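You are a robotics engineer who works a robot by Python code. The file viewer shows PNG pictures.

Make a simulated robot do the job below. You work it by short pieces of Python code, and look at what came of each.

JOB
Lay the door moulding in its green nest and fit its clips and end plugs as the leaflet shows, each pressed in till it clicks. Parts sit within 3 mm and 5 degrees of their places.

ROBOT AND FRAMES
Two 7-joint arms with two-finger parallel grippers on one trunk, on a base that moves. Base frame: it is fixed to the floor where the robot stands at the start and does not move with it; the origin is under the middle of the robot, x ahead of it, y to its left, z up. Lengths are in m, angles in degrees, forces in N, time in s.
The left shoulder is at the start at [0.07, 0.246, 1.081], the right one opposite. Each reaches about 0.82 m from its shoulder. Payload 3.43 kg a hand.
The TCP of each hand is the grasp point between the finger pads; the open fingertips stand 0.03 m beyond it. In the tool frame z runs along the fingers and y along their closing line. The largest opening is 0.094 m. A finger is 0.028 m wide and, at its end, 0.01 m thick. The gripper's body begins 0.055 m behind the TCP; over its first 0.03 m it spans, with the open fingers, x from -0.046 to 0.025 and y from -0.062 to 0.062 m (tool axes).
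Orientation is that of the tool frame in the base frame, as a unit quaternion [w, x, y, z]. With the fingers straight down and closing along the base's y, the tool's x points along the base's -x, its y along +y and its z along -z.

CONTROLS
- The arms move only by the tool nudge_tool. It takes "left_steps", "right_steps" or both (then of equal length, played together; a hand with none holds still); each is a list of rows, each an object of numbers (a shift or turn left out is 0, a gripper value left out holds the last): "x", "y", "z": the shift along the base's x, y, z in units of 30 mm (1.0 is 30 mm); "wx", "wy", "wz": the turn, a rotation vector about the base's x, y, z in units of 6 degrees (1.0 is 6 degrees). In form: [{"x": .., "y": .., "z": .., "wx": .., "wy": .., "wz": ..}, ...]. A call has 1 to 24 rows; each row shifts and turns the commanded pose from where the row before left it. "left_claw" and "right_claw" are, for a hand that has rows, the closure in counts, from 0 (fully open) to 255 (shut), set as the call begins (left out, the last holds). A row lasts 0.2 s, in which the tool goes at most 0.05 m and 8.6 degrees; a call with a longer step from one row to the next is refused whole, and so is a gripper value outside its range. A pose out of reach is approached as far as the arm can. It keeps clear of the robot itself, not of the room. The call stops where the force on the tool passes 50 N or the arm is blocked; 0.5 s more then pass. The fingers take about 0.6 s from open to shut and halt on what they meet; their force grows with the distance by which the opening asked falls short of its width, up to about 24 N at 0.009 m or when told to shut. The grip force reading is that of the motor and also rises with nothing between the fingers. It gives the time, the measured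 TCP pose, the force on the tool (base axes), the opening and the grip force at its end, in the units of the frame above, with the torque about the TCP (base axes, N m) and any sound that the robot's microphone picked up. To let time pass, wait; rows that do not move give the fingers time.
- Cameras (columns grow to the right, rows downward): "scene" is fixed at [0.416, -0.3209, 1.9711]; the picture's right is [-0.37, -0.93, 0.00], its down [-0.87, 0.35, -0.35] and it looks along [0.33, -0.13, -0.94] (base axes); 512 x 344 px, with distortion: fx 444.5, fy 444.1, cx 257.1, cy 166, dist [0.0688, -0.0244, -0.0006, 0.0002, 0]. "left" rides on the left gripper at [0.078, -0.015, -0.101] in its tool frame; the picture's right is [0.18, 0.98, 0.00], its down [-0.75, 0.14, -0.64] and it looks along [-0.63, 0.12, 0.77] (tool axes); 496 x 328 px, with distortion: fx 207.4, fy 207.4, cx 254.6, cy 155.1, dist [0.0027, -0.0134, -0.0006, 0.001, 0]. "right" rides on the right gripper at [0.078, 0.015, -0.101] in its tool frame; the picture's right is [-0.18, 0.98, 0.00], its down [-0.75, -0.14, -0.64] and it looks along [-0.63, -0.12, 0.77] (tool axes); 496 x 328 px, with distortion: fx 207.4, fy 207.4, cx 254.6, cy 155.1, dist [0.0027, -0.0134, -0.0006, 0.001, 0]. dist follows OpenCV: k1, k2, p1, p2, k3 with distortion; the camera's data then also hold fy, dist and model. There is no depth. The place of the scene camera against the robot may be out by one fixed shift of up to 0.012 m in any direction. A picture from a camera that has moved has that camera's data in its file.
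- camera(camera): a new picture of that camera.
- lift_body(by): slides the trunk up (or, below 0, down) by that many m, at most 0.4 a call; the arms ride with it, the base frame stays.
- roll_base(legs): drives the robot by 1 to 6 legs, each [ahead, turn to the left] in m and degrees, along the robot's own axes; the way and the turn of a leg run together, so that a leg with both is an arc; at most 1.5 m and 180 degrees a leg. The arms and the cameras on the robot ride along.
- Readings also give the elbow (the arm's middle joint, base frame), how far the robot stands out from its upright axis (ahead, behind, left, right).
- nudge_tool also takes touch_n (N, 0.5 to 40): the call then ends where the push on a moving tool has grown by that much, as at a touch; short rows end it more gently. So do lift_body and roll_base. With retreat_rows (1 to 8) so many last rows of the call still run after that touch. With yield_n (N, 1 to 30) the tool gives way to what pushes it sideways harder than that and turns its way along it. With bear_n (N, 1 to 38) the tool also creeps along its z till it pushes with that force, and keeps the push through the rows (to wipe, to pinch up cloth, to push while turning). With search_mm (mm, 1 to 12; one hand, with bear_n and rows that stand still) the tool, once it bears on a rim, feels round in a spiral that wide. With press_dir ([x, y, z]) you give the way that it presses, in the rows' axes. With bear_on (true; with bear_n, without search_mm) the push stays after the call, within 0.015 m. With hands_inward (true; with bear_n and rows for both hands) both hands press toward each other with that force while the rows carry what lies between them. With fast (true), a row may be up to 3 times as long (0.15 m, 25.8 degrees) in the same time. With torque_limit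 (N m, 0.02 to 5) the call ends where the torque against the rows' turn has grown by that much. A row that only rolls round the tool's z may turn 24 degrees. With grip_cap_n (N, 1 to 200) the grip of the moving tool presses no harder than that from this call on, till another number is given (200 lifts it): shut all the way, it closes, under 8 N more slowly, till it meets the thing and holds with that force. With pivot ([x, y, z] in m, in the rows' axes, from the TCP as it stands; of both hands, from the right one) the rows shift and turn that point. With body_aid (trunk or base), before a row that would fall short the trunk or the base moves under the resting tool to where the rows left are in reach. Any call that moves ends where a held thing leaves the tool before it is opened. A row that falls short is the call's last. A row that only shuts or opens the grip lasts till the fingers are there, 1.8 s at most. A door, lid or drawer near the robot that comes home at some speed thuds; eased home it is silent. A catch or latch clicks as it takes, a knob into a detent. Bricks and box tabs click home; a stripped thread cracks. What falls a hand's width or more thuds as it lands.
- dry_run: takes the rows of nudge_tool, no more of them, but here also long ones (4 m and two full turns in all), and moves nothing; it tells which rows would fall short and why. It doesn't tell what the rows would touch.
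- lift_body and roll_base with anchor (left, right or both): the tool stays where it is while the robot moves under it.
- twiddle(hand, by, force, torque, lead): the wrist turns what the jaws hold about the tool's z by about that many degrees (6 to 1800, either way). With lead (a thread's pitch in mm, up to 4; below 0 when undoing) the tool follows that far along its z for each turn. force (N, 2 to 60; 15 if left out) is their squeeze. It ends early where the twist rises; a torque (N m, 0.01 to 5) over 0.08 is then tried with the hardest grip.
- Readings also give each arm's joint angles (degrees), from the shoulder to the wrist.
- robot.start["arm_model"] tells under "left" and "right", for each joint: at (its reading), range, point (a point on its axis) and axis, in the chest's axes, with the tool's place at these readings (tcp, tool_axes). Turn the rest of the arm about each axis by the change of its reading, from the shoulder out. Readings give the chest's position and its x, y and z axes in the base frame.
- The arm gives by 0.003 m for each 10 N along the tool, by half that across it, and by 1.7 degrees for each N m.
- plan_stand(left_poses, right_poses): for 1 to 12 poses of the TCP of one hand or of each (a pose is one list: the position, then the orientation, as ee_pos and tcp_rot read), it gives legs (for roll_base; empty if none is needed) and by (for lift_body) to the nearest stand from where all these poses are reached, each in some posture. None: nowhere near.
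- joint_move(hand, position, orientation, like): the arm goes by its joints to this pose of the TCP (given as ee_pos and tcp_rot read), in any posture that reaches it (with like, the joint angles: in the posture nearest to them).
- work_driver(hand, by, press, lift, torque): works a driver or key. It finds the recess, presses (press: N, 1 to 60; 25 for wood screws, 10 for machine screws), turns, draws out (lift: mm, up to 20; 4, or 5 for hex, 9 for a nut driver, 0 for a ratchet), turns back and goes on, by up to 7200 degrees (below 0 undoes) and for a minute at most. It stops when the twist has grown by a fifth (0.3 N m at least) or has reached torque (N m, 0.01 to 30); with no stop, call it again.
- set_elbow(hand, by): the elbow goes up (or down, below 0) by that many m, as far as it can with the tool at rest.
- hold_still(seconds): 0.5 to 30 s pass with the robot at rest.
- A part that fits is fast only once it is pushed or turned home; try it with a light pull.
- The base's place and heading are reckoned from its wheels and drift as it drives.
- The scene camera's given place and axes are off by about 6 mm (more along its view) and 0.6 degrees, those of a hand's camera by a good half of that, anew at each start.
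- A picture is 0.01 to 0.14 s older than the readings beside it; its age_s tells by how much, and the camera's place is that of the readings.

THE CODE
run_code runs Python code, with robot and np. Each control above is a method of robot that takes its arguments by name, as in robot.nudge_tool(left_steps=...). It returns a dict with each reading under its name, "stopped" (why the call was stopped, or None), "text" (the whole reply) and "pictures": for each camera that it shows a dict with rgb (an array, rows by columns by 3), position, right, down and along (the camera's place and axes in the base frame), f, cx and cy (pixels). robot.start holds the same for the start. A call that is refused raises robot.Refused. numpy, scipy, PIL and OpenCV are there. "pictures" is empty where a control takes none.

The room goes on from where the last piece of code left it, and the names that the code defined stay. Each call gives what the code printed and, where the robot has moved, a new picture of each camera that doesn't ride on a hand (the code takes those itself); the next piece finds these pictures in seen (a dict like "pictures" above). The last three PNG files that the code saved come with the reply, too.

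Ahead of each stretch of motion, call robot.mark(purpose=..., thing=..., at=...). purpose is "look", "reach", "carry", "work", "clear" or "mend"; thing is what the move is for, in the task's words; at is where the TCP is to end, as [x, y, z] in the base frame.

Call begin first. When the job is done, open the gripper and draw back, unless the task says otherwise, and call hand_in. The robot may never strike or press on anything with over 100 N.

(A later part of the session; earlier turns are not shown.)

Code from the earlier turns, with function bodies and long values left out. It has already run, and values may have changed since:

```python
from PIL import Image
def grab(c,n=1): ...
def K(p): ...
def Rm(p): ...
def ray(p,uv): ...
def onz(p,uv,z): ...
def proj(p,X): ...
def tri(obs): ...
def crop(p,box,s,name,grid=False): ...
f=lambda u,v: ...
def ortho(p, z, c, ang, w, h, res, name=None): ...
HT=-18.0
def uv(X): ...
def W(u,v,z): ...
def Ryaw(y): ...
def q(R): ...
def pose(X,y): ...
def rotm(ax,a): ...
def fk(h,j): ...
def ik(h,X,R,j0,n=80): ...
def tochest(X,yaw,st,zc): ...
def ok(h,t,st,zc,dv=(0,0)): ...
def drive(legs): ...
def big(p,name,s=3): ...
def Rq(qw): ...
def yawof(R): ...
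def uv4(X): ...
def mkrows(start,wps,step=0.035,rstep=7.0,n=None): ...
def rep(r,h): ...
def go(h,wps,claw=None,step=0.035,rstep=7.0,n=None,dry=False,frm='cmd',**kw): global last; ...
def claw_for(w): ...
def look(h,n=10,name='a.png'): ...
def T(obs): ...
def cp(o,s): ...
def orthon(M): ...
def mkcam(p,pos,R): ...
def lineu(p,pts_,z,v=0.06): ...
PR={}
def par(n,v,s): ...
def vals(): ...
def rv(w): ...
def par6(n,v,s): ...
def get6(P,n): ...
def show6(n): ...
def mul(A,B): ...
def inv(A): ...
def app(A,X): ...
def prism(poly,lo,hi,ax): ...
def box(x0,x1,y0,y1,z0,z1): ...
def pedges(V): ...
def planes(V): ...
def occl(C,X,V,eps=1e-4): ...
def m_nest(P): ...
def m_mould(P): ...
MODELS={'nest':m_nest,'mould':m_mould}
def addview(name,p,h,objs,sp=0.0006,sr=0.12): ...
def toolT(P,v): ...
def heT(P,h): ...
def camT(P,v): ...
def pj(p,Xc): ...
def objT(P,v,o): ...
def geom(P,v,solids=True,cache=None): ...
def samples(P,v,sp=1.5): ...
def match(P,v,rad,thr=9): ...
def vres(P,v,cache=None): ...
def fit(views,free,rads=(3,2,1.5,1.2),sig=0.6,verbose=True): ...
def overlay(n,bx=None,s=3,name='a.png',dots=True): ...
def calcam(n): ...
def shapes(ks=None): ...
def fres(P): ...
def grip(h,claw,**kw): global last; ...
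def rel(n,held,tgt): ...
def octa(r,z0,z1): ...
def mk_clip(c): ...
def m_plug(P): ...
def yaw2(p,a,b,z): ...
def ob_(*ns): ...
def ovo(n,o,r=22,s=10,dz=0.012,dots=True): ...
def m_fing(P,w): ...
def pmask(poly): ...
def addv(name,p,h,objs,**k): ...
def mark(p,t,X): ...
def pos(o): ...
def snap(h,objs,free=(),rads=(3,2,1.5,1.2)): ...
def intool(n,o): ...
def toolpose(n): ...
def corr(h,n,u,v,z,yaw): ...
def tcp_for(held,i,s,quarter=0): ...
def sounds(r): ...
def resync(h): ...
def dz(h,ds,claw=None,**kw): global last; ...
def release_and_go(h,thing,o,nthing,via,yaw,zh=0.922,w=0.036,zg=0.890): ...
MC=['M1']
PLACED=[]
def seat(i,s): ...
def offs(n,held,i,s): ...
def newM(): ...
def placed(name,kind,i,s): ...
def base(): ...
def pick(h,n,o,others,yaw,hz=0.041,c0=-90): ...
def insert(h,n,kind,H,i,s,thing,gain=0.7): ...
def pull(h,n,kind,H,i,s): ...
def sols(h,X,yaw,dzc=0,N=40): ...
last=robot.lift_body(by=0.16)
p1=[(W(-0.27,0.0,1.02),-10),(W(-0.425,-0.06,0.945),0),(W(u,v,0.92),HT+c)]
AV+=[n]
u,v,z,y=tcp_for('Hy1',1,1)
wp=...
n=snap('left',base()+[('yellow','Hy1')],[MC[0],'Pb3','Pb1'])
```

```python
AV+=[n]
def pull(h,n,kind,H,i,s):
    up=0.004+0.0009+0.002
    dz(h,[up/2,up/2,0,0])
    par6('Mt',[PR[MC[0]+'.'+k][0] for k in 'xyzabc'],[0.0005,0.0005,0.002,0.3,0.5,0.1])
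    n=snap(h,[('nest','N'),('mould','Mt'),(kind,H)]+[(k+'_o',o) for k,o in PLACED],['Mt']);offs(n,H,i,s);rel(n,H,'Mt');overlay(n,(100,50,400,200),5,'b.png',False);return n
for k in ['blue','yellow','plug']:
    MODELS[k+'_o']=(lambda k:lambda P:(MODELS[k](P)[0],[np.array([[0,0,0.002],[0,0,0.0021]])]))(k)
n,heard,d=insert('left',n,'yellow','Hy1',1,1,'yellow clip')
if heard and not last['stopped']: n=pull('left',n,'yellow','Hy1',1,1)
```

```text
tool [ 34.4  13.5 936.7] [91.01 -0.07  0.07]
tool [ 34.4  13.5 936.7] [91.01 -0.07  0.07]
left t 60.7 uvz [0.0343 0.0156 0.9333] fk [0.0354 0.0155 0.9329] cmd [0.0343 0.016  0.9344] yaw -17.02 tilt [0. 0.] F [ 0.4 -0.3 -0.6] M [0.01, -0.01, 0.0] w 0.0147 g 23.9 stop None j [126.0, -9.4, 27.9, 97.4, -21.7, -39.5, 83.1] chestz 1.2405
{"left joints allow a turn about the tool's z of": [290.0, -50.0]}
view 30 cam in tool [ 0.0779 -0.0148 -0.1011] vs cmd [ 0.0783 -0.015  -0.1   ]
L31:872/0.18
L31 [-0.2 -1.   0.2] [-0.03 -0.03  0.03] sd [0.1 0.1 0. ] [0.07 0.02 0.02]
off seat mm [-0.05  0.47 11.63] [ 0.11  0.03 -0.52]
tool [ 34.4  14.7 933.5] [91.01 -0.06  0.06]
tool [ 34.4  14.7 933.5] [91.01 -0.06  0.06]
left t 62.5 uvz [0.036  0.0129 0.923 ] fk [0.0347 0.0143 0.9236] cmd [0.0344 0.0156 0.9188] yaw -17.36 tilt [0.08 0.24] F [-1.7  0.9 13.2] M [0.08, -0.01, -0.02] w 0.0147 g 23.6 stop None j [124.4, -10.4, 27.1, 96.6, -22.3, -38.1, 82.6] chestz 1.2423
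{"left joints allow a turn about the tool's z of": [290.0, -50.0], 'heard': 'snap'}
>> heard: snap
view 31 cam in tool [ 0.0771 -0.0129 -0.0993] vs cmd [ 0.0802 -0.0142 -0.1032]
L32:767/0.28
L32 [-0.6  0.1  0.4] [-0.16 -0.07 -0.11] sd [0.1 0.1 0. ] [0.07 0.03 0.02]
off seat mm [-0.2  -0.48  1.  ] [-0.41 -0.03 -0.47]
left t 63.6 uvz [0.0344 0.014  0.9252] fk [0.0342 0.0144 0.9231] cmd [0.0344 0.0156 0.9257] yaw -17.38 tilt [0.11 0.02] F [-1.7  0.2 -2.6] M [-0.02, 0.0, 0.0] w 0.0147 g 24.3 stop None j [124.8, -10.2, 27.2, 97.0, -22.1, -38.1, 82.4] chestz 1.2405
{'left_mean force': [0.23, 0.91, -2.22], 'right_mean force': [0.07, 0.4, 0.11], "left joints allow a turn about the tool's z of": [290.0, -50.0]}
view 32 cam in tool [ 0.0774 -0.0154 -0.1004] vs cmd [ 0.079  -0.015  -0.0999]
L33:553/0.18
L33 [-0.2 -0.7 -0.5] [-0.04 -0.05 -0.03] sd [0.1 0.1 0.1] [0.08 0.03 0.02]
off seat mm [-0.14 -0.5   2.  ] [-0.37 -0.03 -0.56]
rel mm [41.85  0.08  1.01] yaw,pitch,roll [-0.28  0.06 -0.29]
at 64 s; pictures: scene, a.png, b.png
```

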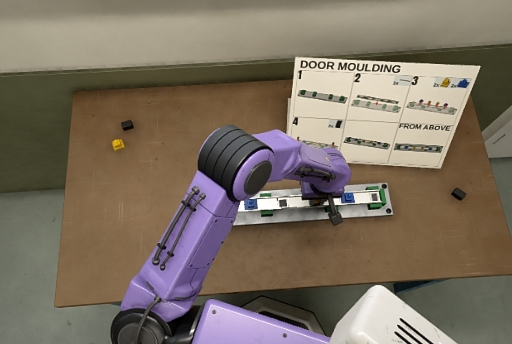

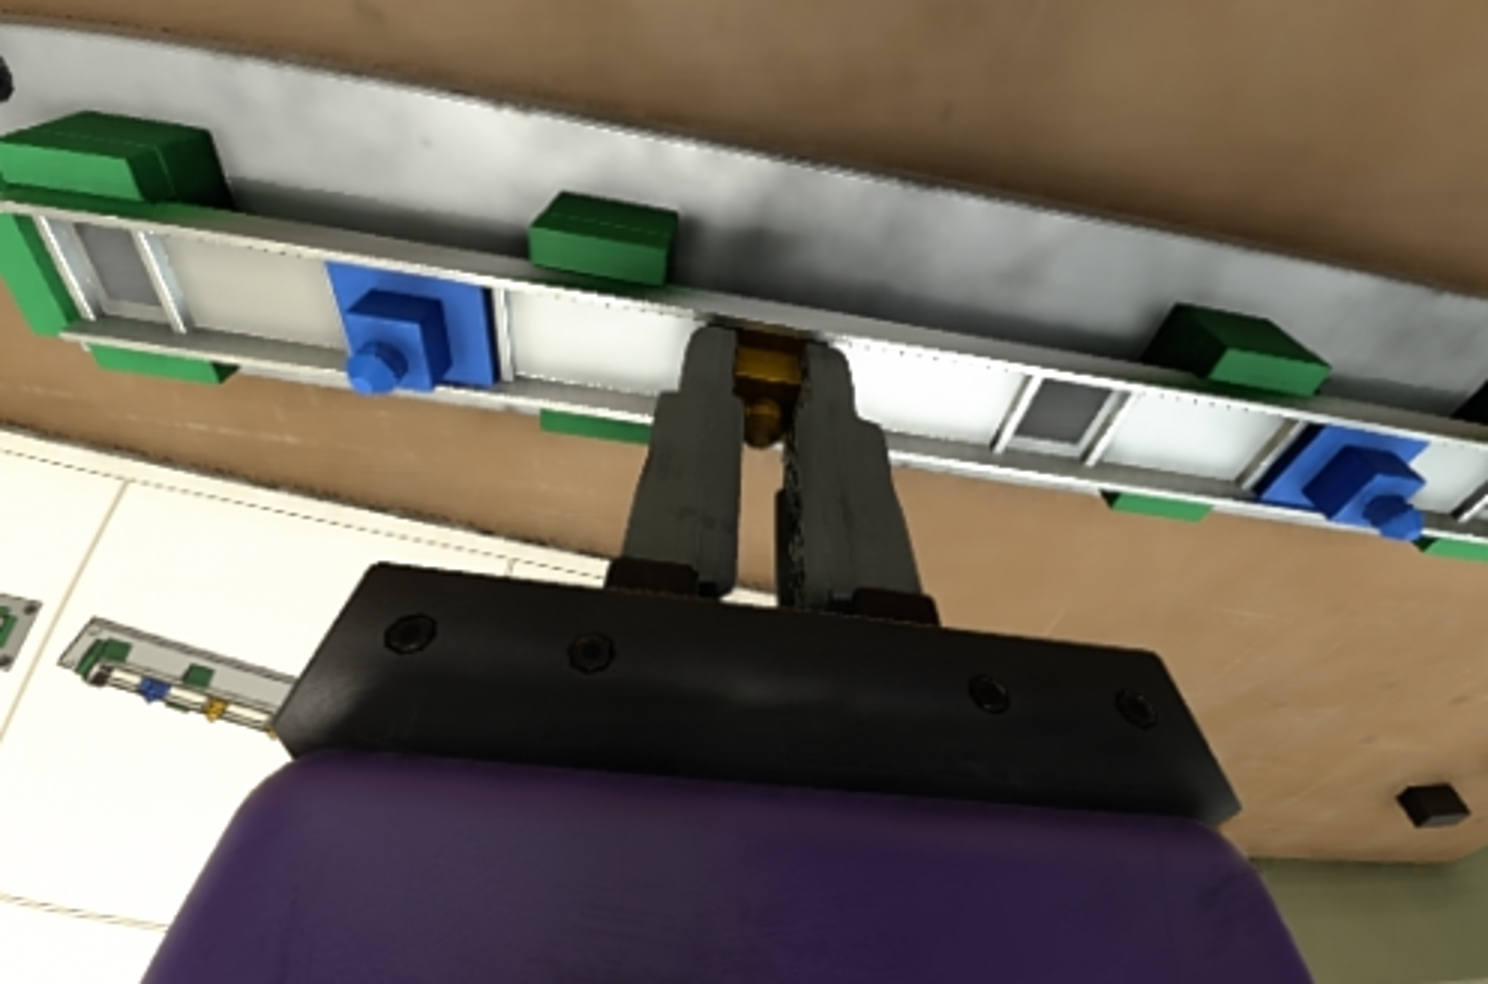

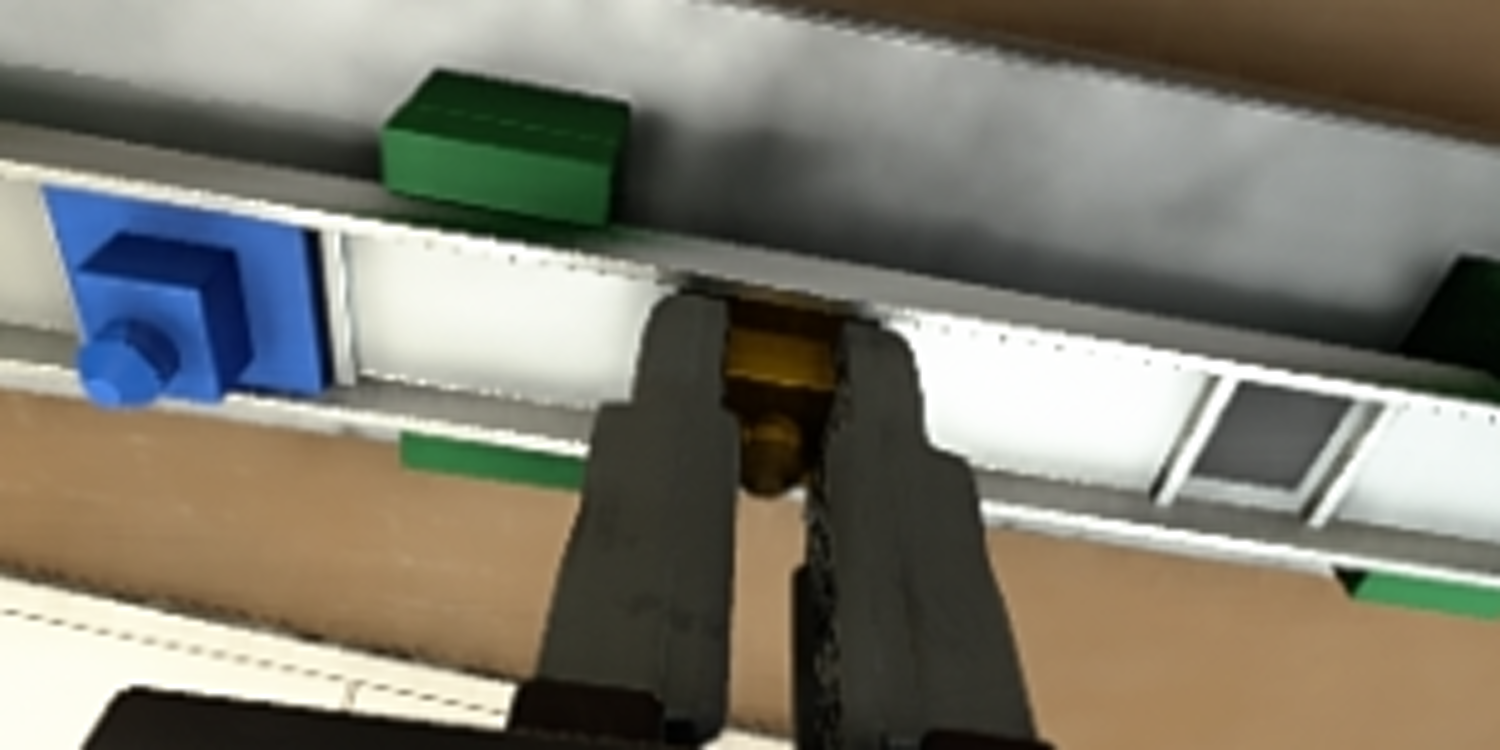

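```python
placed('Py1','yellow',1,1)
def base(): return [('nest','N'),('mould',MC[0])]+[(k+'_o',o) for k,o in PLACED]
u,v,z,c=pos('y2');yw=HT+c-180
go('left',[(W(0.034,0.015,0.955),-17),(W(-0.03,0.025,0.975),-22),(W(-0.15,0.07,0.975),-40),(W(u,v,0.922),yw),(W(u,v,0.89),yw)],dry=True,step=0.04)
release_and_go('left','yellow clip','y2','yellow clip',[((-0.03,0.025,0.975),-22),((-0.15,0.07,0.975),-40)],yw)
n=snap('left',ob_('y2','k1'));intool(n,'y2');toolpose(n);overlay(n)
```

```text
17 every row is in reach
left t 64.1 uvz [0.0346 0.0141 0.9254] fk [0.0343 0.0146 0.9232] cmd [0.0344 0.0156 0.9247] yaw -17.38 tilt [0.11 0.02] F [1.5 0.3 1.5] M [0.0, -0.02, -0.01] w 0.0358 g 0.1 stop None j [124.7, -10.1, 27.2, 96.9, -22.1, -38.1, 82.4] chestz 1.2406
{"left joints allow a turn about the tool's z of": [290.0, -50.0]}
left t 68.1 uvz [-0.4873  0.2124  0.9211] fk [-0.4883  0.2126  0.9207] cmd [-0.4883  0.2137  0.922 ] yaw -86.68 tilt [ 0.21 -0.1 ] F [-0.2  0.3  0. ] M [0.02, 0.01, 0.01] w 0.0358 g 0.0 stop None j [125.4, 66.1, 13.9, 73.3, -41.9, -65.0, -42.5] chestz 1.2403
{"left joints allow a turn about the tool's z of": [130.0, -260.0]}
view 33 cam in tool [ 0.0777 -0.0148 -0.1005] vs cmd [ 0.0775 -0.0163 -0.0994]
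L34:129/0.22
L34 [ 0.8 -0.1  0.1] [-0.01 -0.02  0.01] sd [0.2 0.2 0.5] [0.12 0.12 0.12]
y2 in tool [ -1.    1.9 -71.2] [89.83  0.06  0.18]
tool [-486.8  212.5  920.8] [21.3  -0.11 -0.15]
at 68 s; pictures: scene, a.png
```

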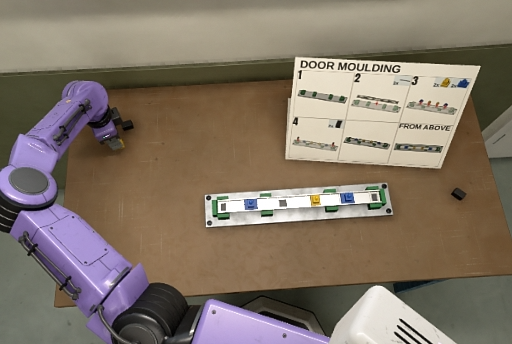

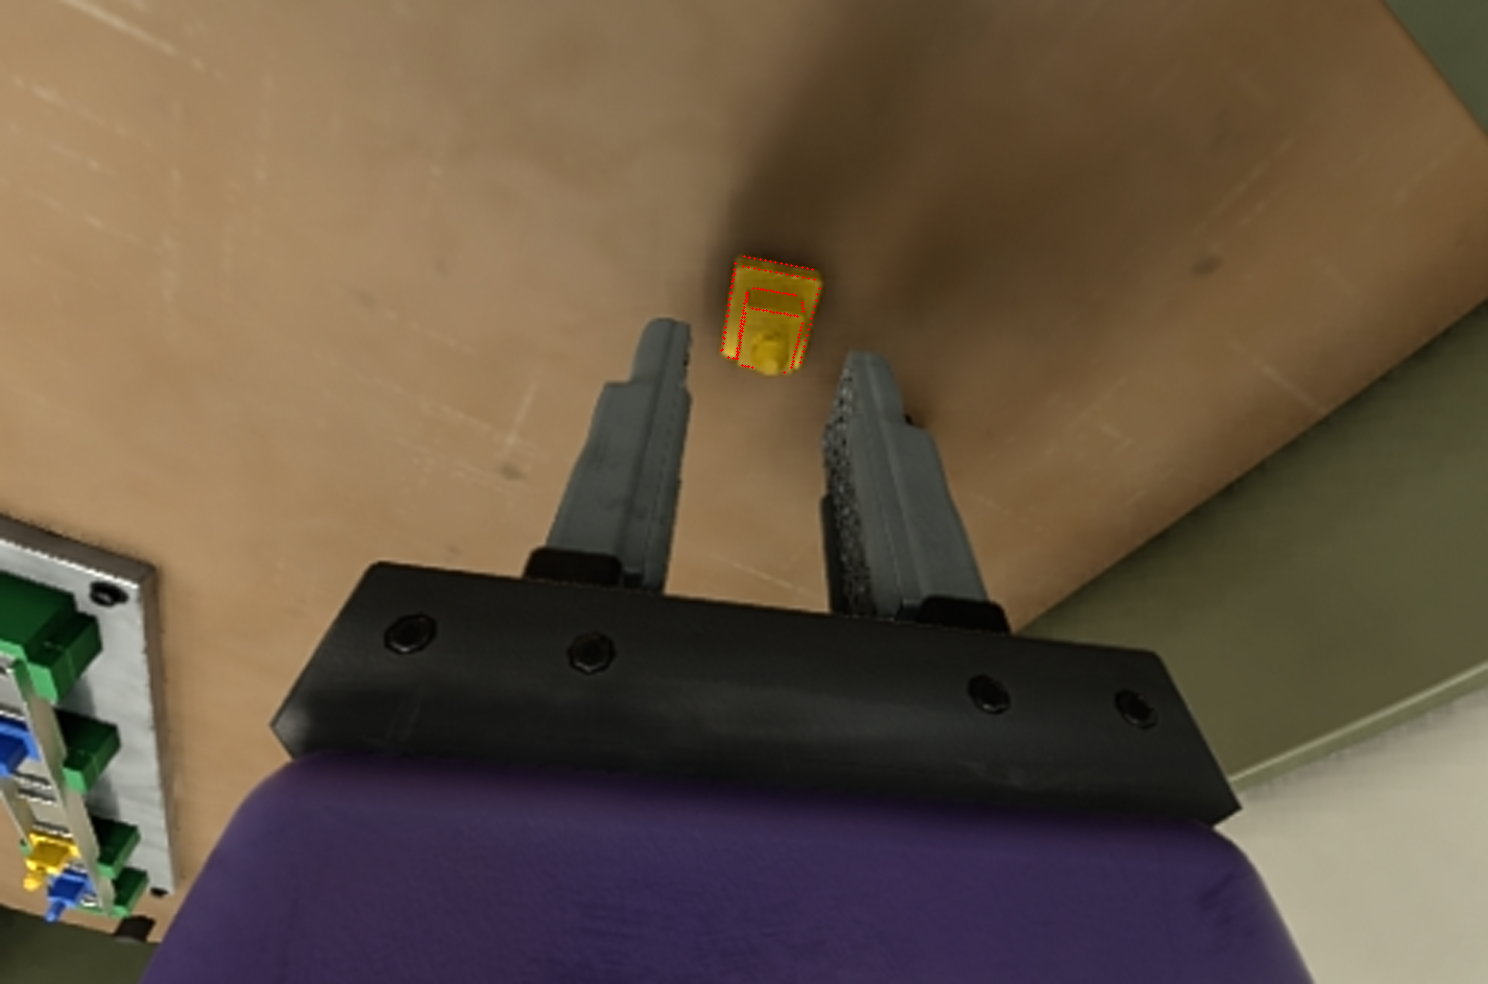

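```python
AV+=[n]
pick('left',n,'y2',['k1'],yw)
newM();u,v,z,y=tcp_for('Hy2',1,-1)
wp=[(W(-0.484,0.21,0.927),-86),(W(-0.16,0.06,0.975),-30),(W(u-0.02,v+0.008,0.962),y),(W(u,v+0.001,z+0.016),y)]
go('left',wp+[(W(u,v,z-0.004),y)],dry=True,step=0.04)
mark('carry','yellow clip',W(u,v,z))
go('left',wp,step=0.038)
n=snap('left',base()+[('yellow','Hy2')],[MC[0]]);offs(n,'Hy2',1,-1);show6(MC[0]);toolpose(n);overlay(n)
```

```text
tool [-486.8  212.5  920.8] [21.3  -0.11 -0.15]
left t 69.3 uvz [-0.4896  0.2122  0.8911] fk [-0.4905  0.2138  0.8897] cmd [-0.4898  0.2149  0.8918] yaw -87.08 tilt [0. 0.] F [0.4 0.6 0.6] M [-0.04, 0.01, -0.04] w 0.0358 g 0.0 stop None j [116.7, 64.2, 17.0, 69.7, -39.6, -60.3, -46.8] chestz 1.2402
{"left joints allow a turn about the tool's z of": [130.0, -270.0]}
view 34 cam in tool [ 0.0776 -0.0139 -0.1   ] vs cmd [ 0.0785 -0.0164 -0.0993]
L35:137/0.30
L35 [1.  0.3 0.5] [0.01 0.   0.  ] sd [0.2 0.1 0.4] [0.12 0.12 0.12]
y2 in tool [  0.8   0.1 -41.2] [90.24 -0.01  0.05]
edges 137 0.29513352428826206
left t 69.9 uvz [-0.4897  0.2123  0.8909] fk [-0.4904  0.2132  0.889 ] cmd [-0.4898  0.2149  0.8918] yaw -87.08 tilt [0. 0.] F [ 0.3  0.1 -0.7] M [0.01, -0.01, 0.02] w 0.0151 g 24.1 stop None j [116.6, 64.2, 17.0, 69.7, -39.5, -60.3, -46.8] chestz 1.2402
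{'left_mean force': [-0.43, 0.31, 0.62], 'right_mean force': [-0.04, -0.01, -0.22], "left joints allow a turn about the tool's z of": [130.0, -270.0]}
view 35 cam in tool [ 0.0776 -0.0139 -0.1001] vs cmd [ 0.0785 -0.0163 -0.0992]
L36:50/0.29
L36 [-0.  0. -0.] [-0.  0. -0.] sd [0.6 0.6 0.6] [0.12 0.12 0.12]
Hy2 [  0.9  -0.2 -41.1] [  0.1    0.57 -90.02] sd [0.2 0.3 0.4] [0.67 0.5  0.45]
15 every row is in reach
left t 73.5 uvz [-0.049   0.0119  0.9364] fk [-0.0499  0.0119  0.936 ] cmd [-0.0498  0.0136  0.9386] yaw -17.02 tilt [-0.15  0.21] F [-0.9  0.4  0.3] M [0.0, 0.02, -0.01] w 0.0151 g 24.4 stop None j [132.0, -0.6, 22.7, 112.6, -31.0, -31.3, 81.3] chestz 1.2407
{"left joints allow a turn about the tool's z of": [290.0, -100.0]}
view 36 cam in tool [ 0.078  -0.015  -0.1014] vs cmd [ 0.08   -0.0163 -0.0989]
L37:576/0.18
L37 [-0.2 -0.1  0.5] [-0.01 -0.01  0.02] sd [0.1 0.1 0.1] [0.08 0.04 0.02]
off seat mm [ 0.16 -0.25 14.38] [ 0.26  0.29 -0.38]
M4 [ -7.6  13.7 881.4] [-0.01  0.01  0.72] sd [0.3 0.1 0.2] [0.05 0.05 0.04]
tool [-49.5  11.9 936.9] [91.    0.21  0.18]
at 74 s; pictures: scene, b.png, a.png
```

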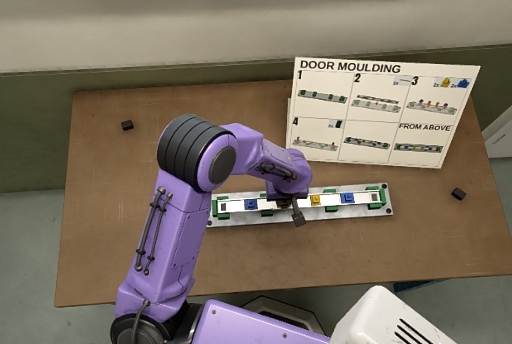

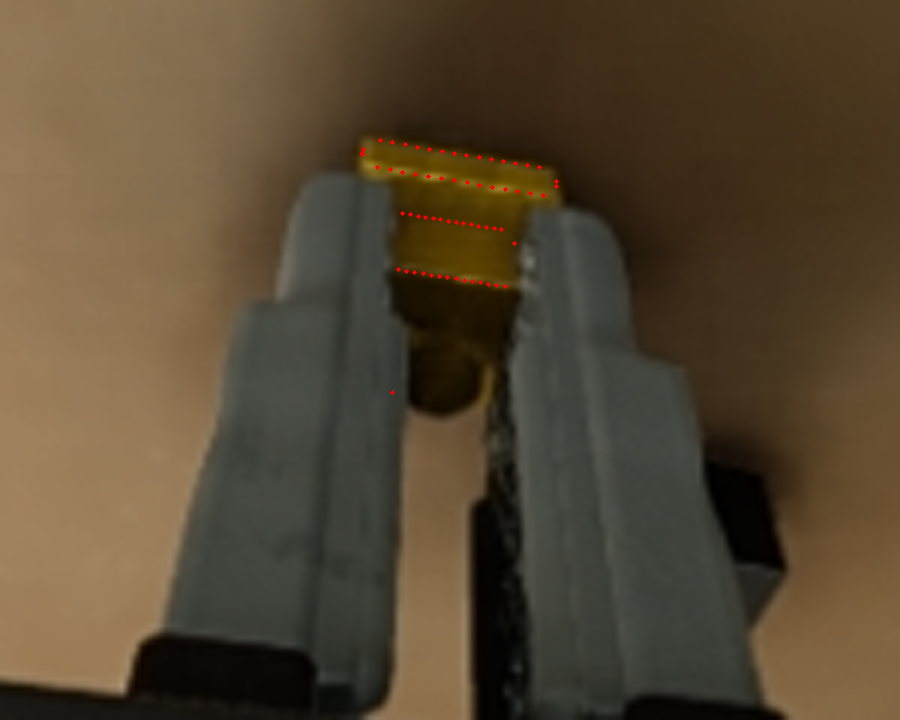

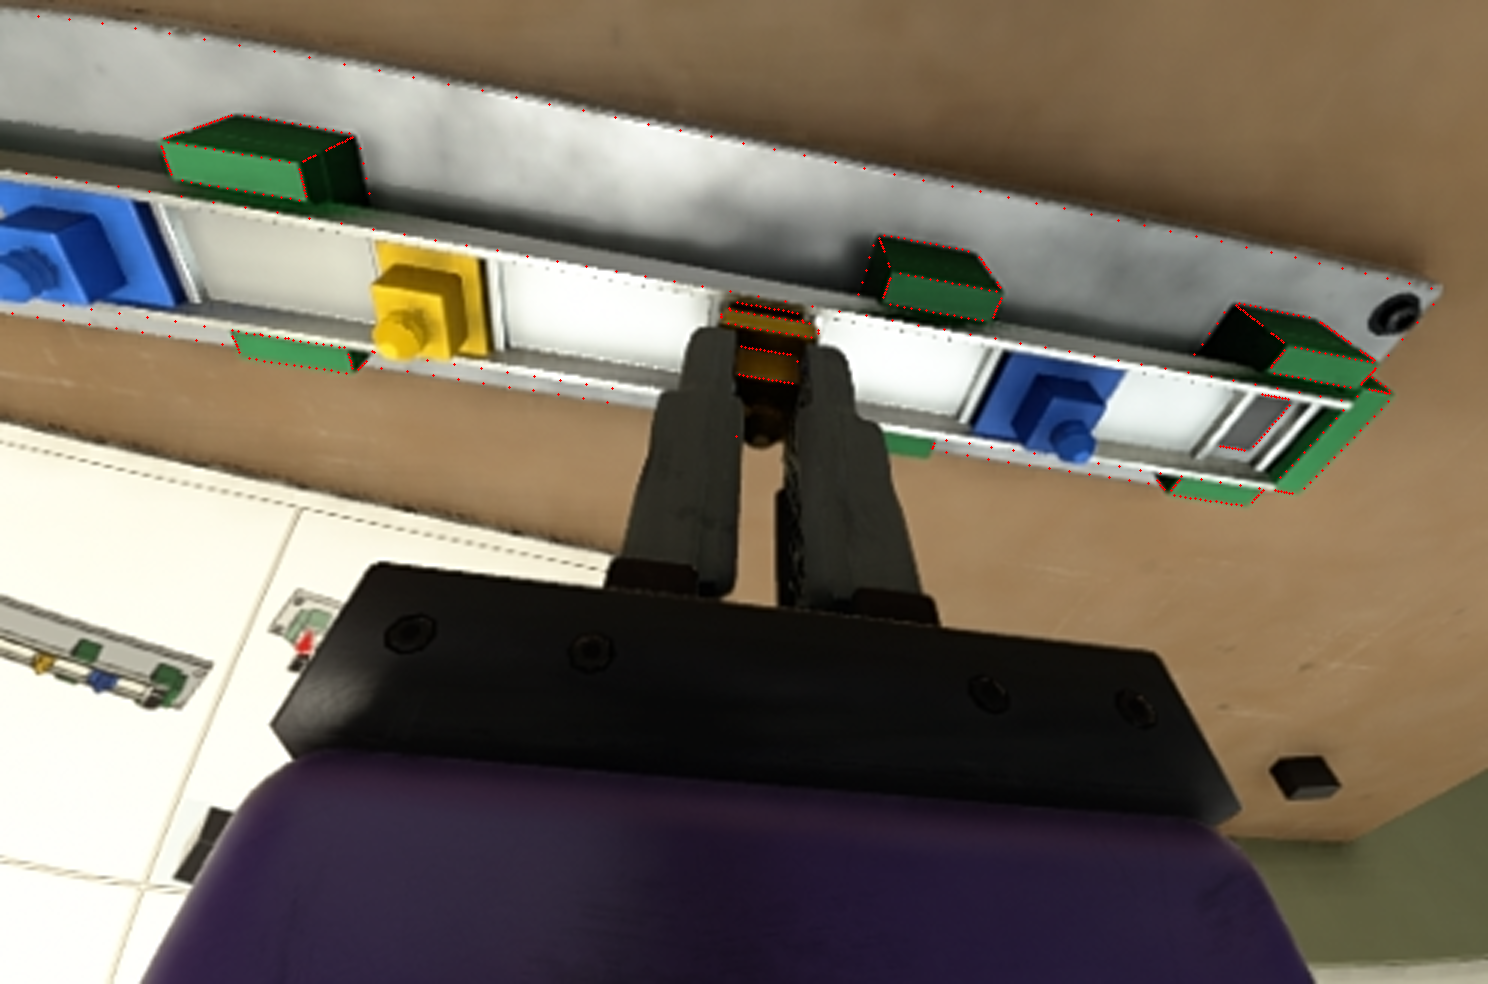

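```python
AV+=[n]
def press(h,n,kind,H,i,s,thing,gain=1.0):
    u,v,z,y=tcp_for(H,i,s);X,_=toolpose(n);u=X[0]+gain*(u-X[0]);v=X[1]+gain*(v-X[1])
    mark('work',thing,W(u,v,z))
    go(h,[corr(h,n,u,v,min(z+0.0115,X[2]-0.001),y),corr(h,n,u,v,z-0.004,y)],step=0.0028,touch_n=18);sounds(last);heard=last.get('heard')
    n=snap(h,base()+[(kind,H)]);d=offs(n,H,i,s);overlay(n,(100,50,400,200),5,'c.png')
    return n,heard,d
n,heard,d=press('left',n,'yellow','Hy2',1,-1,'yellow clip',0.3)
if heard and not last['stopped']: n=pull('left',n,'yellow','Hy2',1,-1)
```

```text
tool [-49.5  11.9 936.9] [91.    0.21  0.18]
tool [-49.5  11.9 936.9] [91.    0.21  0.18]
tool [-49.5  11.9 936.9] [91.    0.21  0.18]
left t 75.5 uvz [-0.0487  0.0112  0.9235] fk [-0.0504  0.0123  0.9233] cmd [-0.0499  0.0138  0.9202] yaw -17.49 tilt [-0.02  0.11] F [-1.  -0.7 11.4] M [0.01, 0.04, 0.01] w 0.0151 g 23.9 stop None j [129.5, -0.6, 22.2, 111.6, -33.8, -29.8, 82.0] chestz 1.2415
{"left joints allow a turn about the tool's z of": [290.0, -100.0], 'heard': 'snap'}
>> heard: snap
view 37 cam in tool [ 0.078  -0.0137 -0.1005] vs cmd [ 0.0808 -0.0148 -0.1036]
L38:529/0.18
L38 [0.1 0.4 0.1] [-0.05 -0.05 -0.01] sd [0.1 0.1 0.1] [0.07 0.04 0.02]
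off seat mm [ 0.29 -0.28  0.76] [-0.22  0.01 -0.46]
left t 76.4 uvz [-0.0487  0.0133  0.9246] fk [-0.0495  0.0119  0.9238] cmd [-0.0499  0.0138  0.9271] yaw -17.49 tilt [-0.24  0.08] F [ 0.6  0.9 -2.7] M [0.06, -0.01, 0.03] w 0.0151 g 23.5 stop None j [129.8, -0.7, 22.4, 111.7, -33.3, -30.3, 82.1] chestz 1.2406
{'left_mean force': [0.12, -0.07, -2.01], 'right_mean force': [-0.13, -0.06, 0.16], "left joints allow a turn about the tool's z of": [290.0, -100.0]}
view 38 cam in tool [ 0.0799 -0.0139 -0.1014] vs cmd [ 0.0805 -0.0154 -0.0987]
L39:513/0.18
L39 [-0.3  0.   0.1] [-0.05 -0.06 -0.02] sd [0.1 0.1 0.1] [0.08 0.04 0.02]
off seat mm [ 0.08 -0.02  2.05] [-0.23  0.27 -0.55]
rel mm [-41.72  -0.05   0.83] yaw,pitch,roll [-0.27 -0.08 -0.39]
at 76 s; pictures: scene, c.png, a.png, b.png
```

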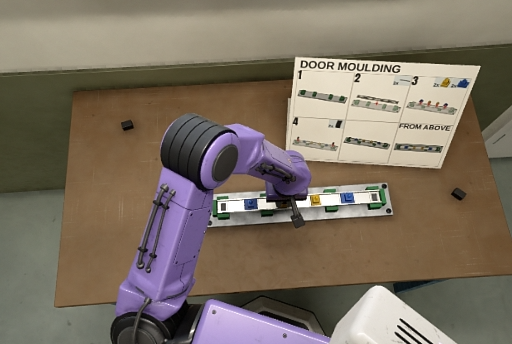

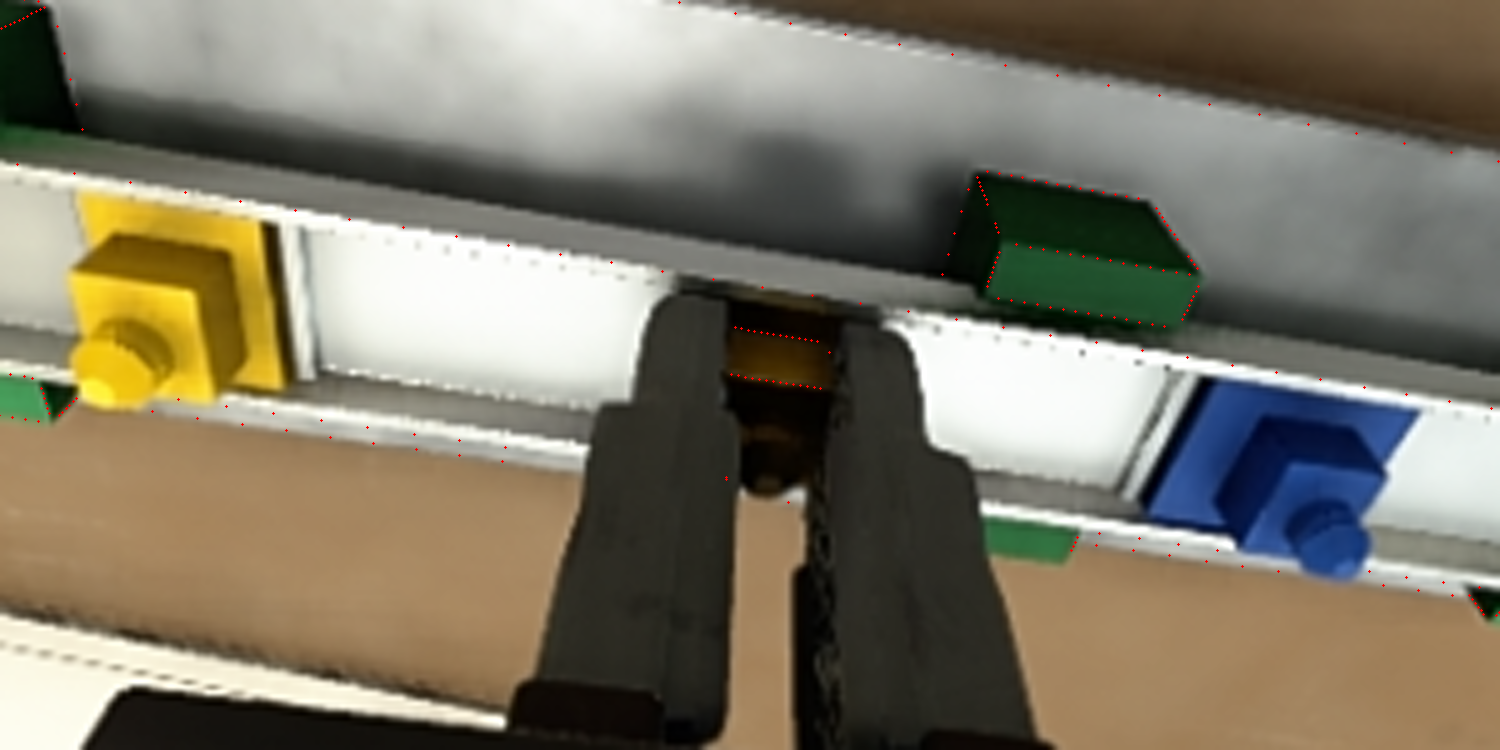

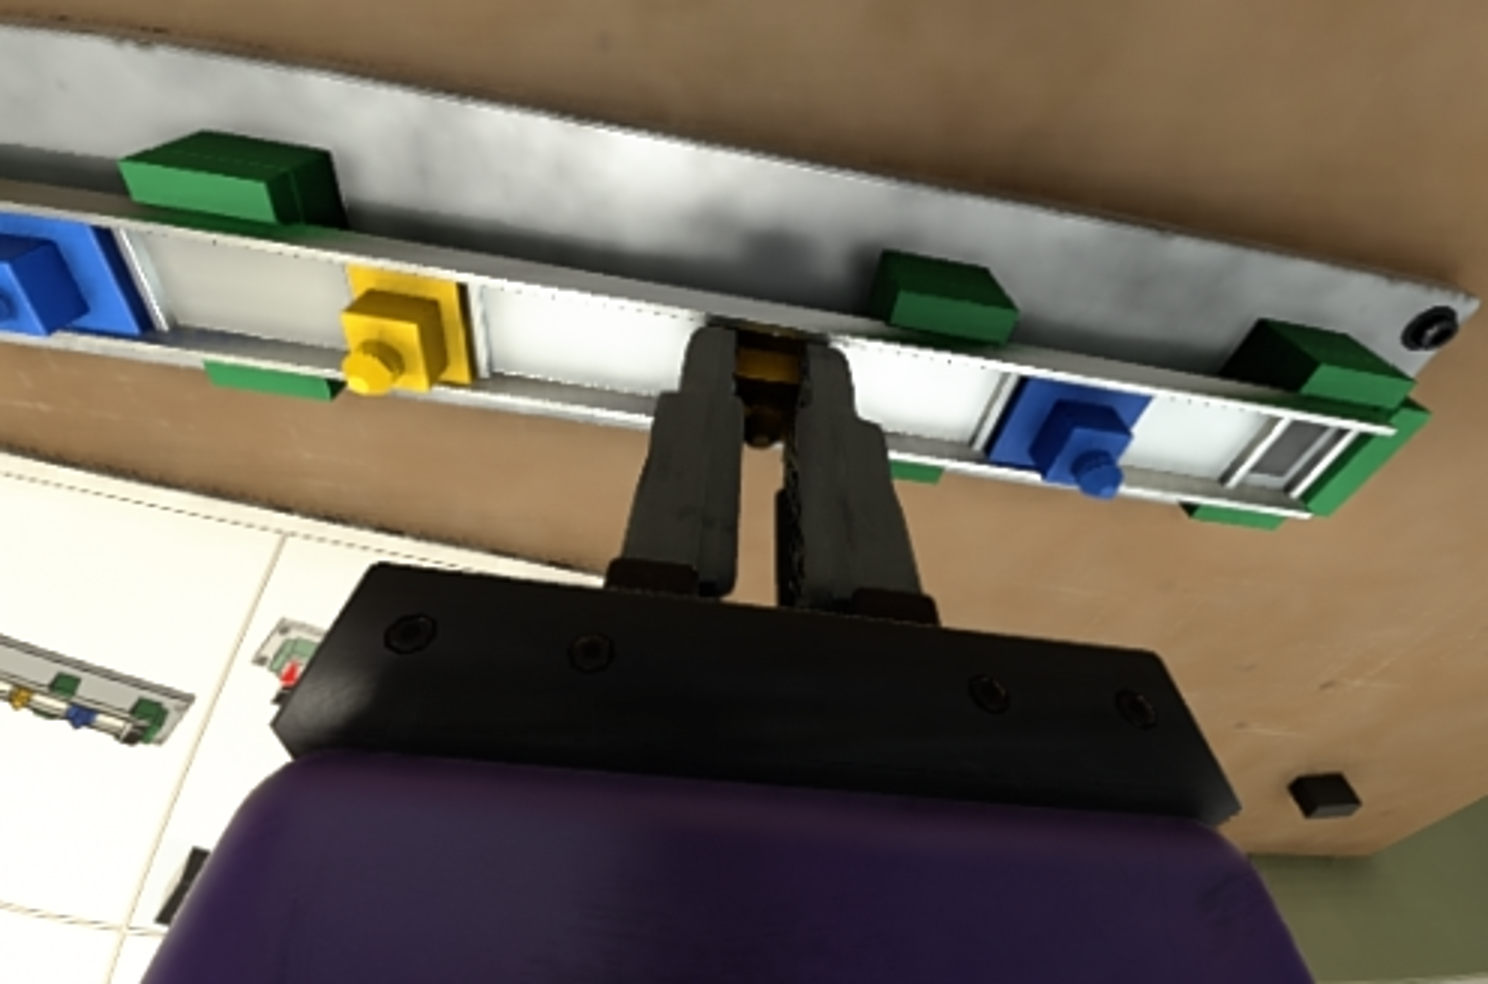

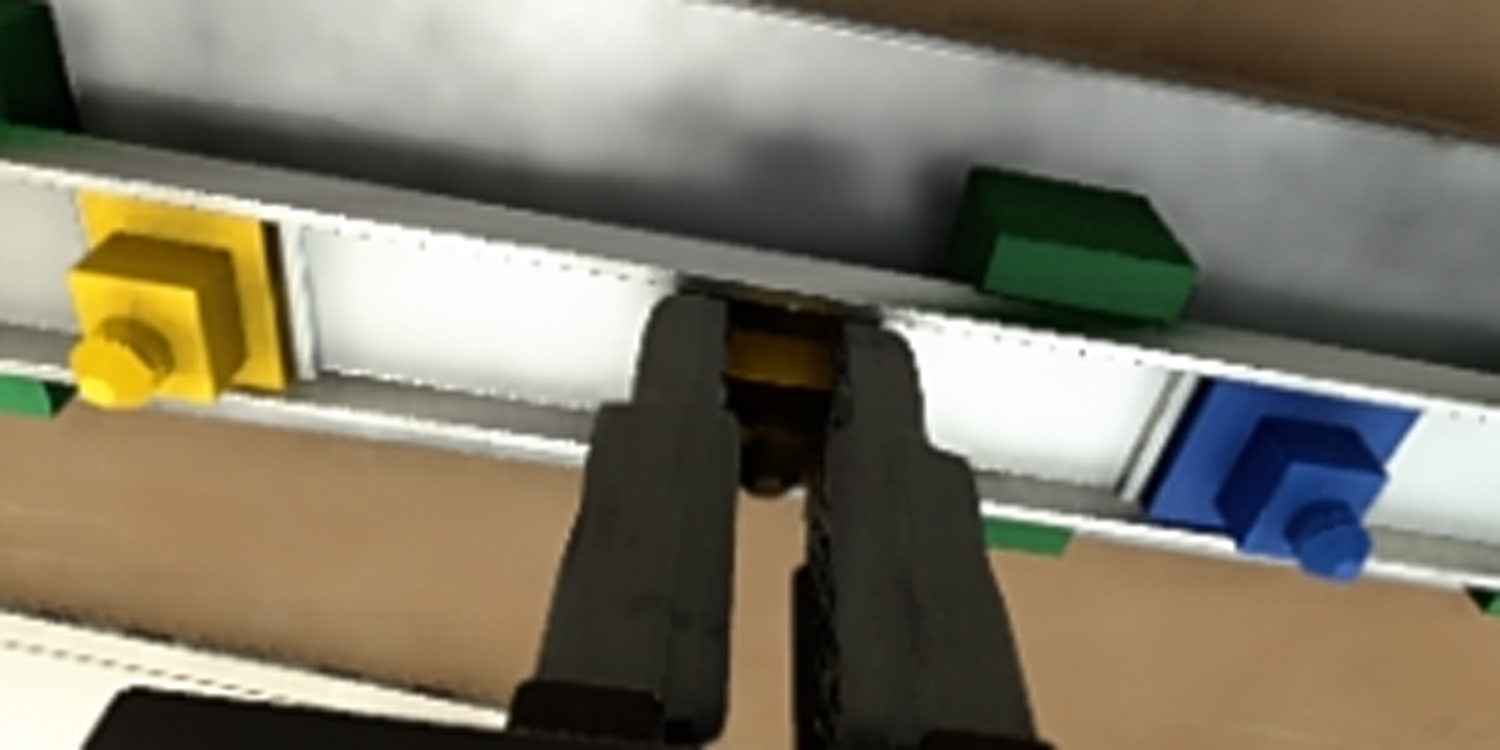

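```python
placed('Py2','yellow',1,-1)
u,v,z,c=pos('k1');yw=HT+c-180
go('left',[(W(-0.05,0.014,0.955),-17),(W(-0.14,0.07,0.97),-35),(W(u,v,0.915),yw),(W(u,v,0.89),yw)],dry=True,step=0.04)
release_and_go('left','yellow clip','k1','end plug',[((-0.14,0.07,0.97),-35)],yw,zh=0.915,w=0.038)
PR['k1.z'][1:]=[0.8494,0.0004]
n=snap('left',ob_('k1'),['k1']);show6('k1');intool(n,'k1');toolpose(n);overlay(n)
Image.fromarray(np.hstack([ovo(n,'k1',35,10),ovo(n,'k1',35,10,dots=False)])).save('b.png')
```

```text
15 every row is in reach
left t 77.1 uvz [-0.0485  0.0134  0.9247] fk [-0.0491  0.0125  0.9241] cmd [-0.0499  0.0138  0.9261] yaw -17.49 tilt [-0.24  0.08] F [-0.3  0.  -0.4] M [0.02, -0.01, 0.0] w 0.0382 g 0.1 stop None j [129.8, -0.7, 22.4, 111.6, -33.3, -30.3, 82.1] chestz 1.2407
{"left joints allow a turn about the tool's z of": [290.0, -100.0]}
left t 80.7 uvz [-0.464   0.2678  0.914 ] fk [-0.4647  0.2678  0.9142] cmd [-0.4645  0.2697  0.915 ] yaw -93.16 tilt [ 0.26 -0.01] F [ 0.1  0.  -0.5] M [0.0, 0.0, -0.03] w 0.0382 g 0.0 stop None j [104.9, 55.9, 28.9, 54.6, -30.9, -68.7, -53.5] chestz 1.2429
{"left joints allow a turn about the tool's z of": [120.0, -250.0]}
view 39 cam in tool [ 0.0783 -0.0158 -0.1001] vs cmd [ 0.0789 -0.017  -0.0988]
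L40:93/0.19
L40 [ 0.   0.  -0.2] [-0.02 -0.02  0.  ] sd [0.6 0.6 0.5] [0.12 0.12 0.12]
k1 [-466.   269.4  849.5] [  0.     0.   105.91] sd [0.7 0.6 0.4] [0.05 0.05 0.48]
k1 in tool [ -1.5   2.4 -64.1] [91.03  0.24  0.1 ]
tool [-464.2  267.6  913.6] [14.89 -0.25 -0.03]
at 81 s; pictures: scene, a.png, b.png
```

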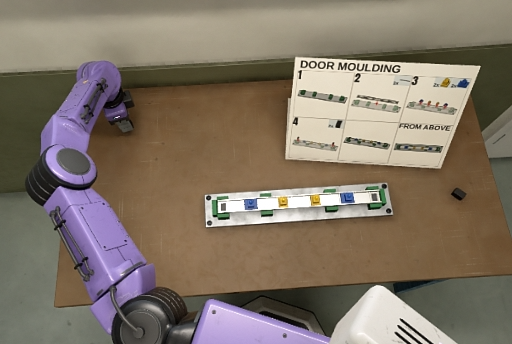

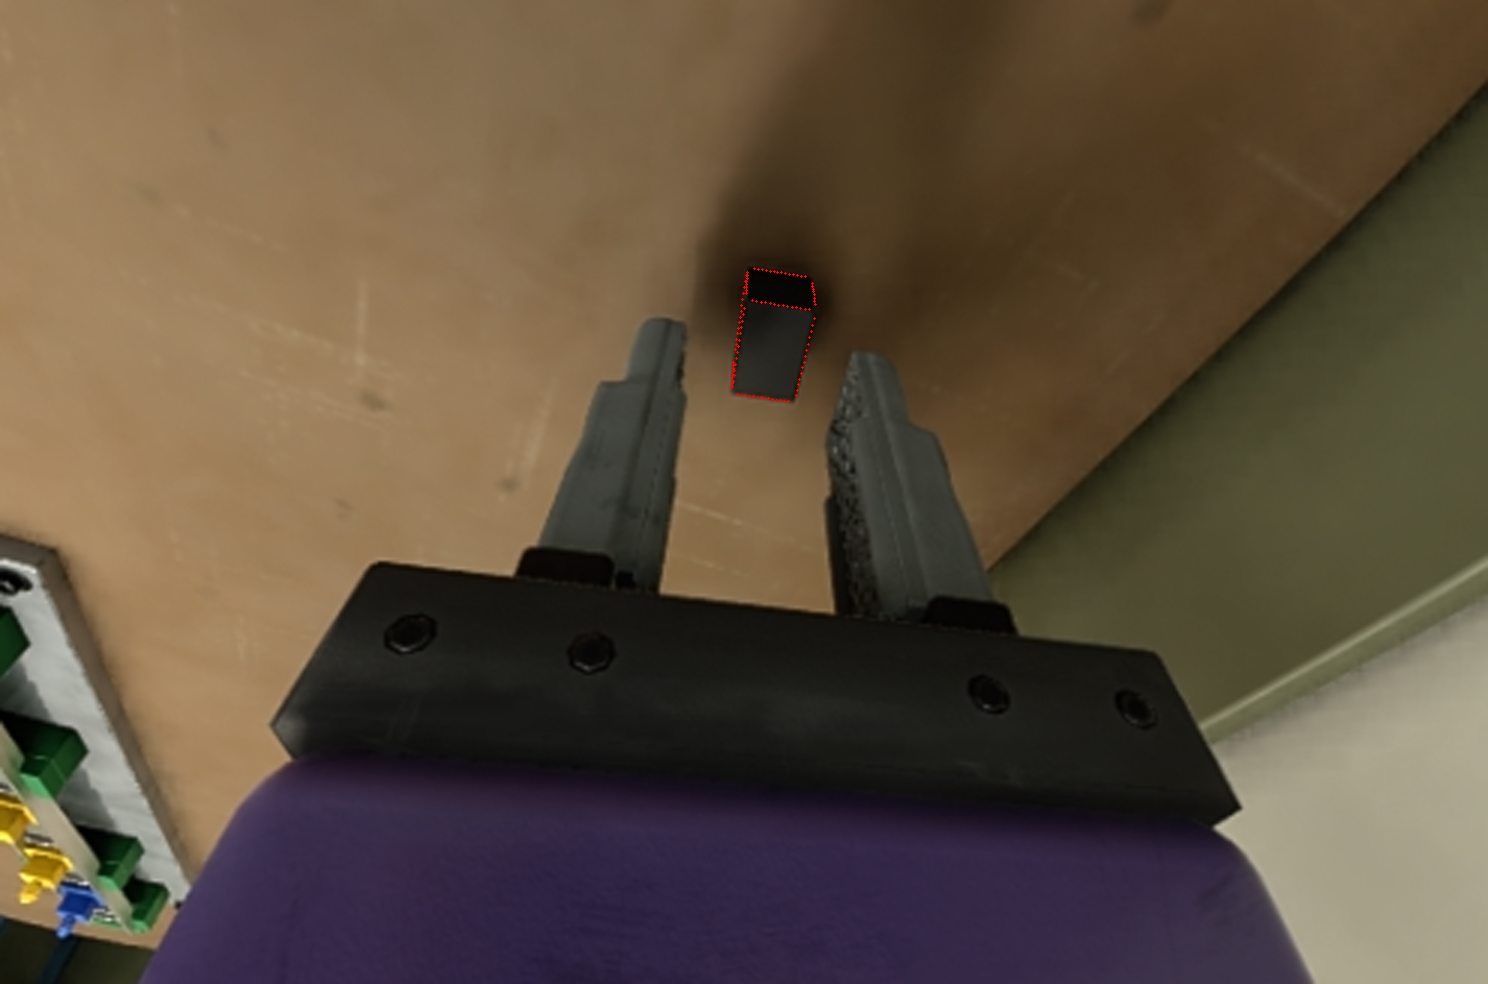

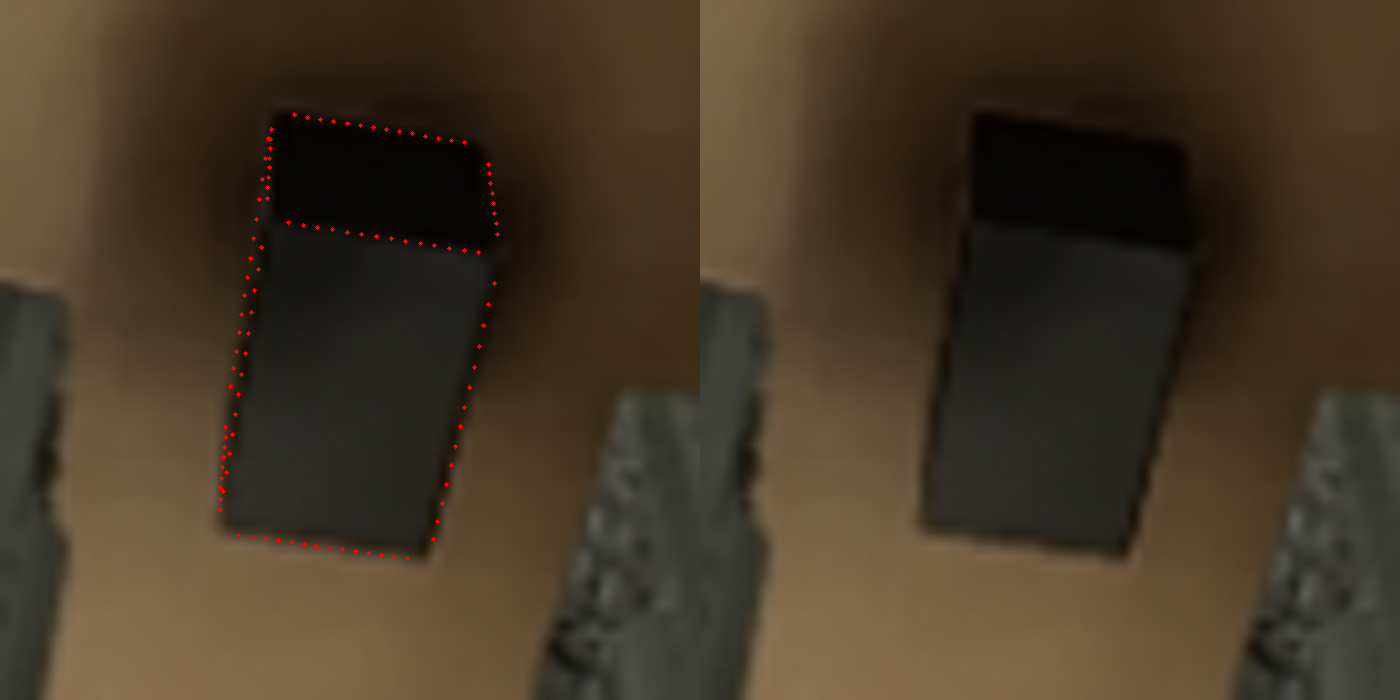

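```python
AV+=[n]
pick('left',n,'k1',[],HT+pos('k1')[3]-180)
newM();u,v,z,y=tcp_for('Hk1',3,-1)
wp=[(W(-0.462,0.265,0.922),-91),(W(u-0.02,v+0.02,0.958),y-3),(W(u,v+0.0015,z+0.017),y)]
go('left',wp+[(W(u,v,z-0.004),y)],dry=True,step=0.04)
mark('carry','end plug',W(u,v,z))
go('left',wp,step=0.036)
n=snap('left',base()+[('plug','Hk1')],[MC[0]]);offs(n,'Hk1',3,-1);show6(MC[0]);toolpose(n);overlay(n);overlay(n,(190,80,330,200),8,'c.png')
```

```text
tool [-464.2  267.6  913.6] [14.89 -0.25 -0.03]
left t 81.7 uvz [-0.4654  0.271   0.8908] fk [-0.4657  0.2708  0.891 ] cmd [-0.4663  0.2716  0.8919] yaw -91.78 tilt [0.31 0.1 ] F [ 0.1  0.3 -1.1] M [0.01, 0.0, -0.01] w 0.0382 g 0.0 stop None j [98.9, 53.7, 30.5, 50.0, -28.1, -66.8, -55.3] chestz 1.2429
{"left joints allow a turn about the tool's z of": [120.0, -250.0]}
view 40 cam in tool [ 0.0783 -0.0159 -0.1007] vs cmd [ 0.0782 -0.0165 -0.0992]
L41:95/0.19
L41 [-0.1 -0.4 -0.7] [-0.02 -0.01  0.01] sd [0.2 0.1 0.4] [0.12 0.12 0.11]
k1 in tool [ -0.7  -0.5 -40.6] [89.79  0.21  0.06]
edges 95 0.18524749871491678
left t 82.3 uvz [-0.4655  0.271   0.8907] fk [-0.4651  0.2705  0.8905] cmd [-0.4663  0.2716  0.8919] yaw -91.78 tilt [0.31 0.1 ] F [-0.2 -0.2 -0.1] M [0.02, 0.02, -0.02] w 0.0172 g 23.5 stop None j [98.9, 53.7, 30.5, 50.1, -28.1, -66.8, -55.3] chestz 1.2429
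{'left_mean force': [0.09, 0.13, -0.18], 'right_mean force': [-0.12, -0.06, -0.03], "left joints allow a turn about the tool's z of": [120.0, -250.0]}
view 41 cam in tool [ 0.0783 -0.0158 -0.1007] vs cmd [ 0.0783 -0.0164 -0.0991]
L42:45/0.15
L42 [0. 0. 0.] [-0.  0.  0.] sd [0.6 0.6 0.6] [0.12 0.12 0.12]
Hk1 [ -0.9   0.  -40.4] [  0.12  -0.11 -90.09] sd [0.2 0.2 0.3] [0.61 0.44 0.46]
14 every row is in reach
left t 85.5 uvz [-0.2023  0.0121  0.9375] fk [-0.2036  0.0124  0.9387] cmd [-0.2035  0.0137  0.9389] yaw -17.25 tilt [0.09 0.13] F [ 0.7 -0.7  0.6] M [-0.04, -0.01, 0.0] w 0.0172 g 23.9 stop None j [140.8, 21.1, 5.4, 129.8, -57.3, -25.5, 80.2] chestz 1.242
{"left joints allow a turn about the tool's z of": [270.0, -190.0]}
view 42 cam in tool [ 0.0787 -0.0121 -0.1025] vs cmd [ 0.0806 -0.013  -0.1009]
L43:337/0.18
L43 [ 0.1 -0.5 -0.6] [-0.02  0.08 -0.04] sd [0.1 0.1 0.2] [0.09 0.09 0.05]
off seat mm [-0.15 -0.78 15.98] [-0.12  0.08  0.24]
M5 [ -7.5  13.9 881.4] [-0.    0.    0.71] sd [0.3 0.2 0.2] [0.05 0.05 0.08]
tool [-203.6   11.5  937.8] [90.68 -0.04  0.13]
at 85 s; pictures: scene, b.png, a.png, c.png
```

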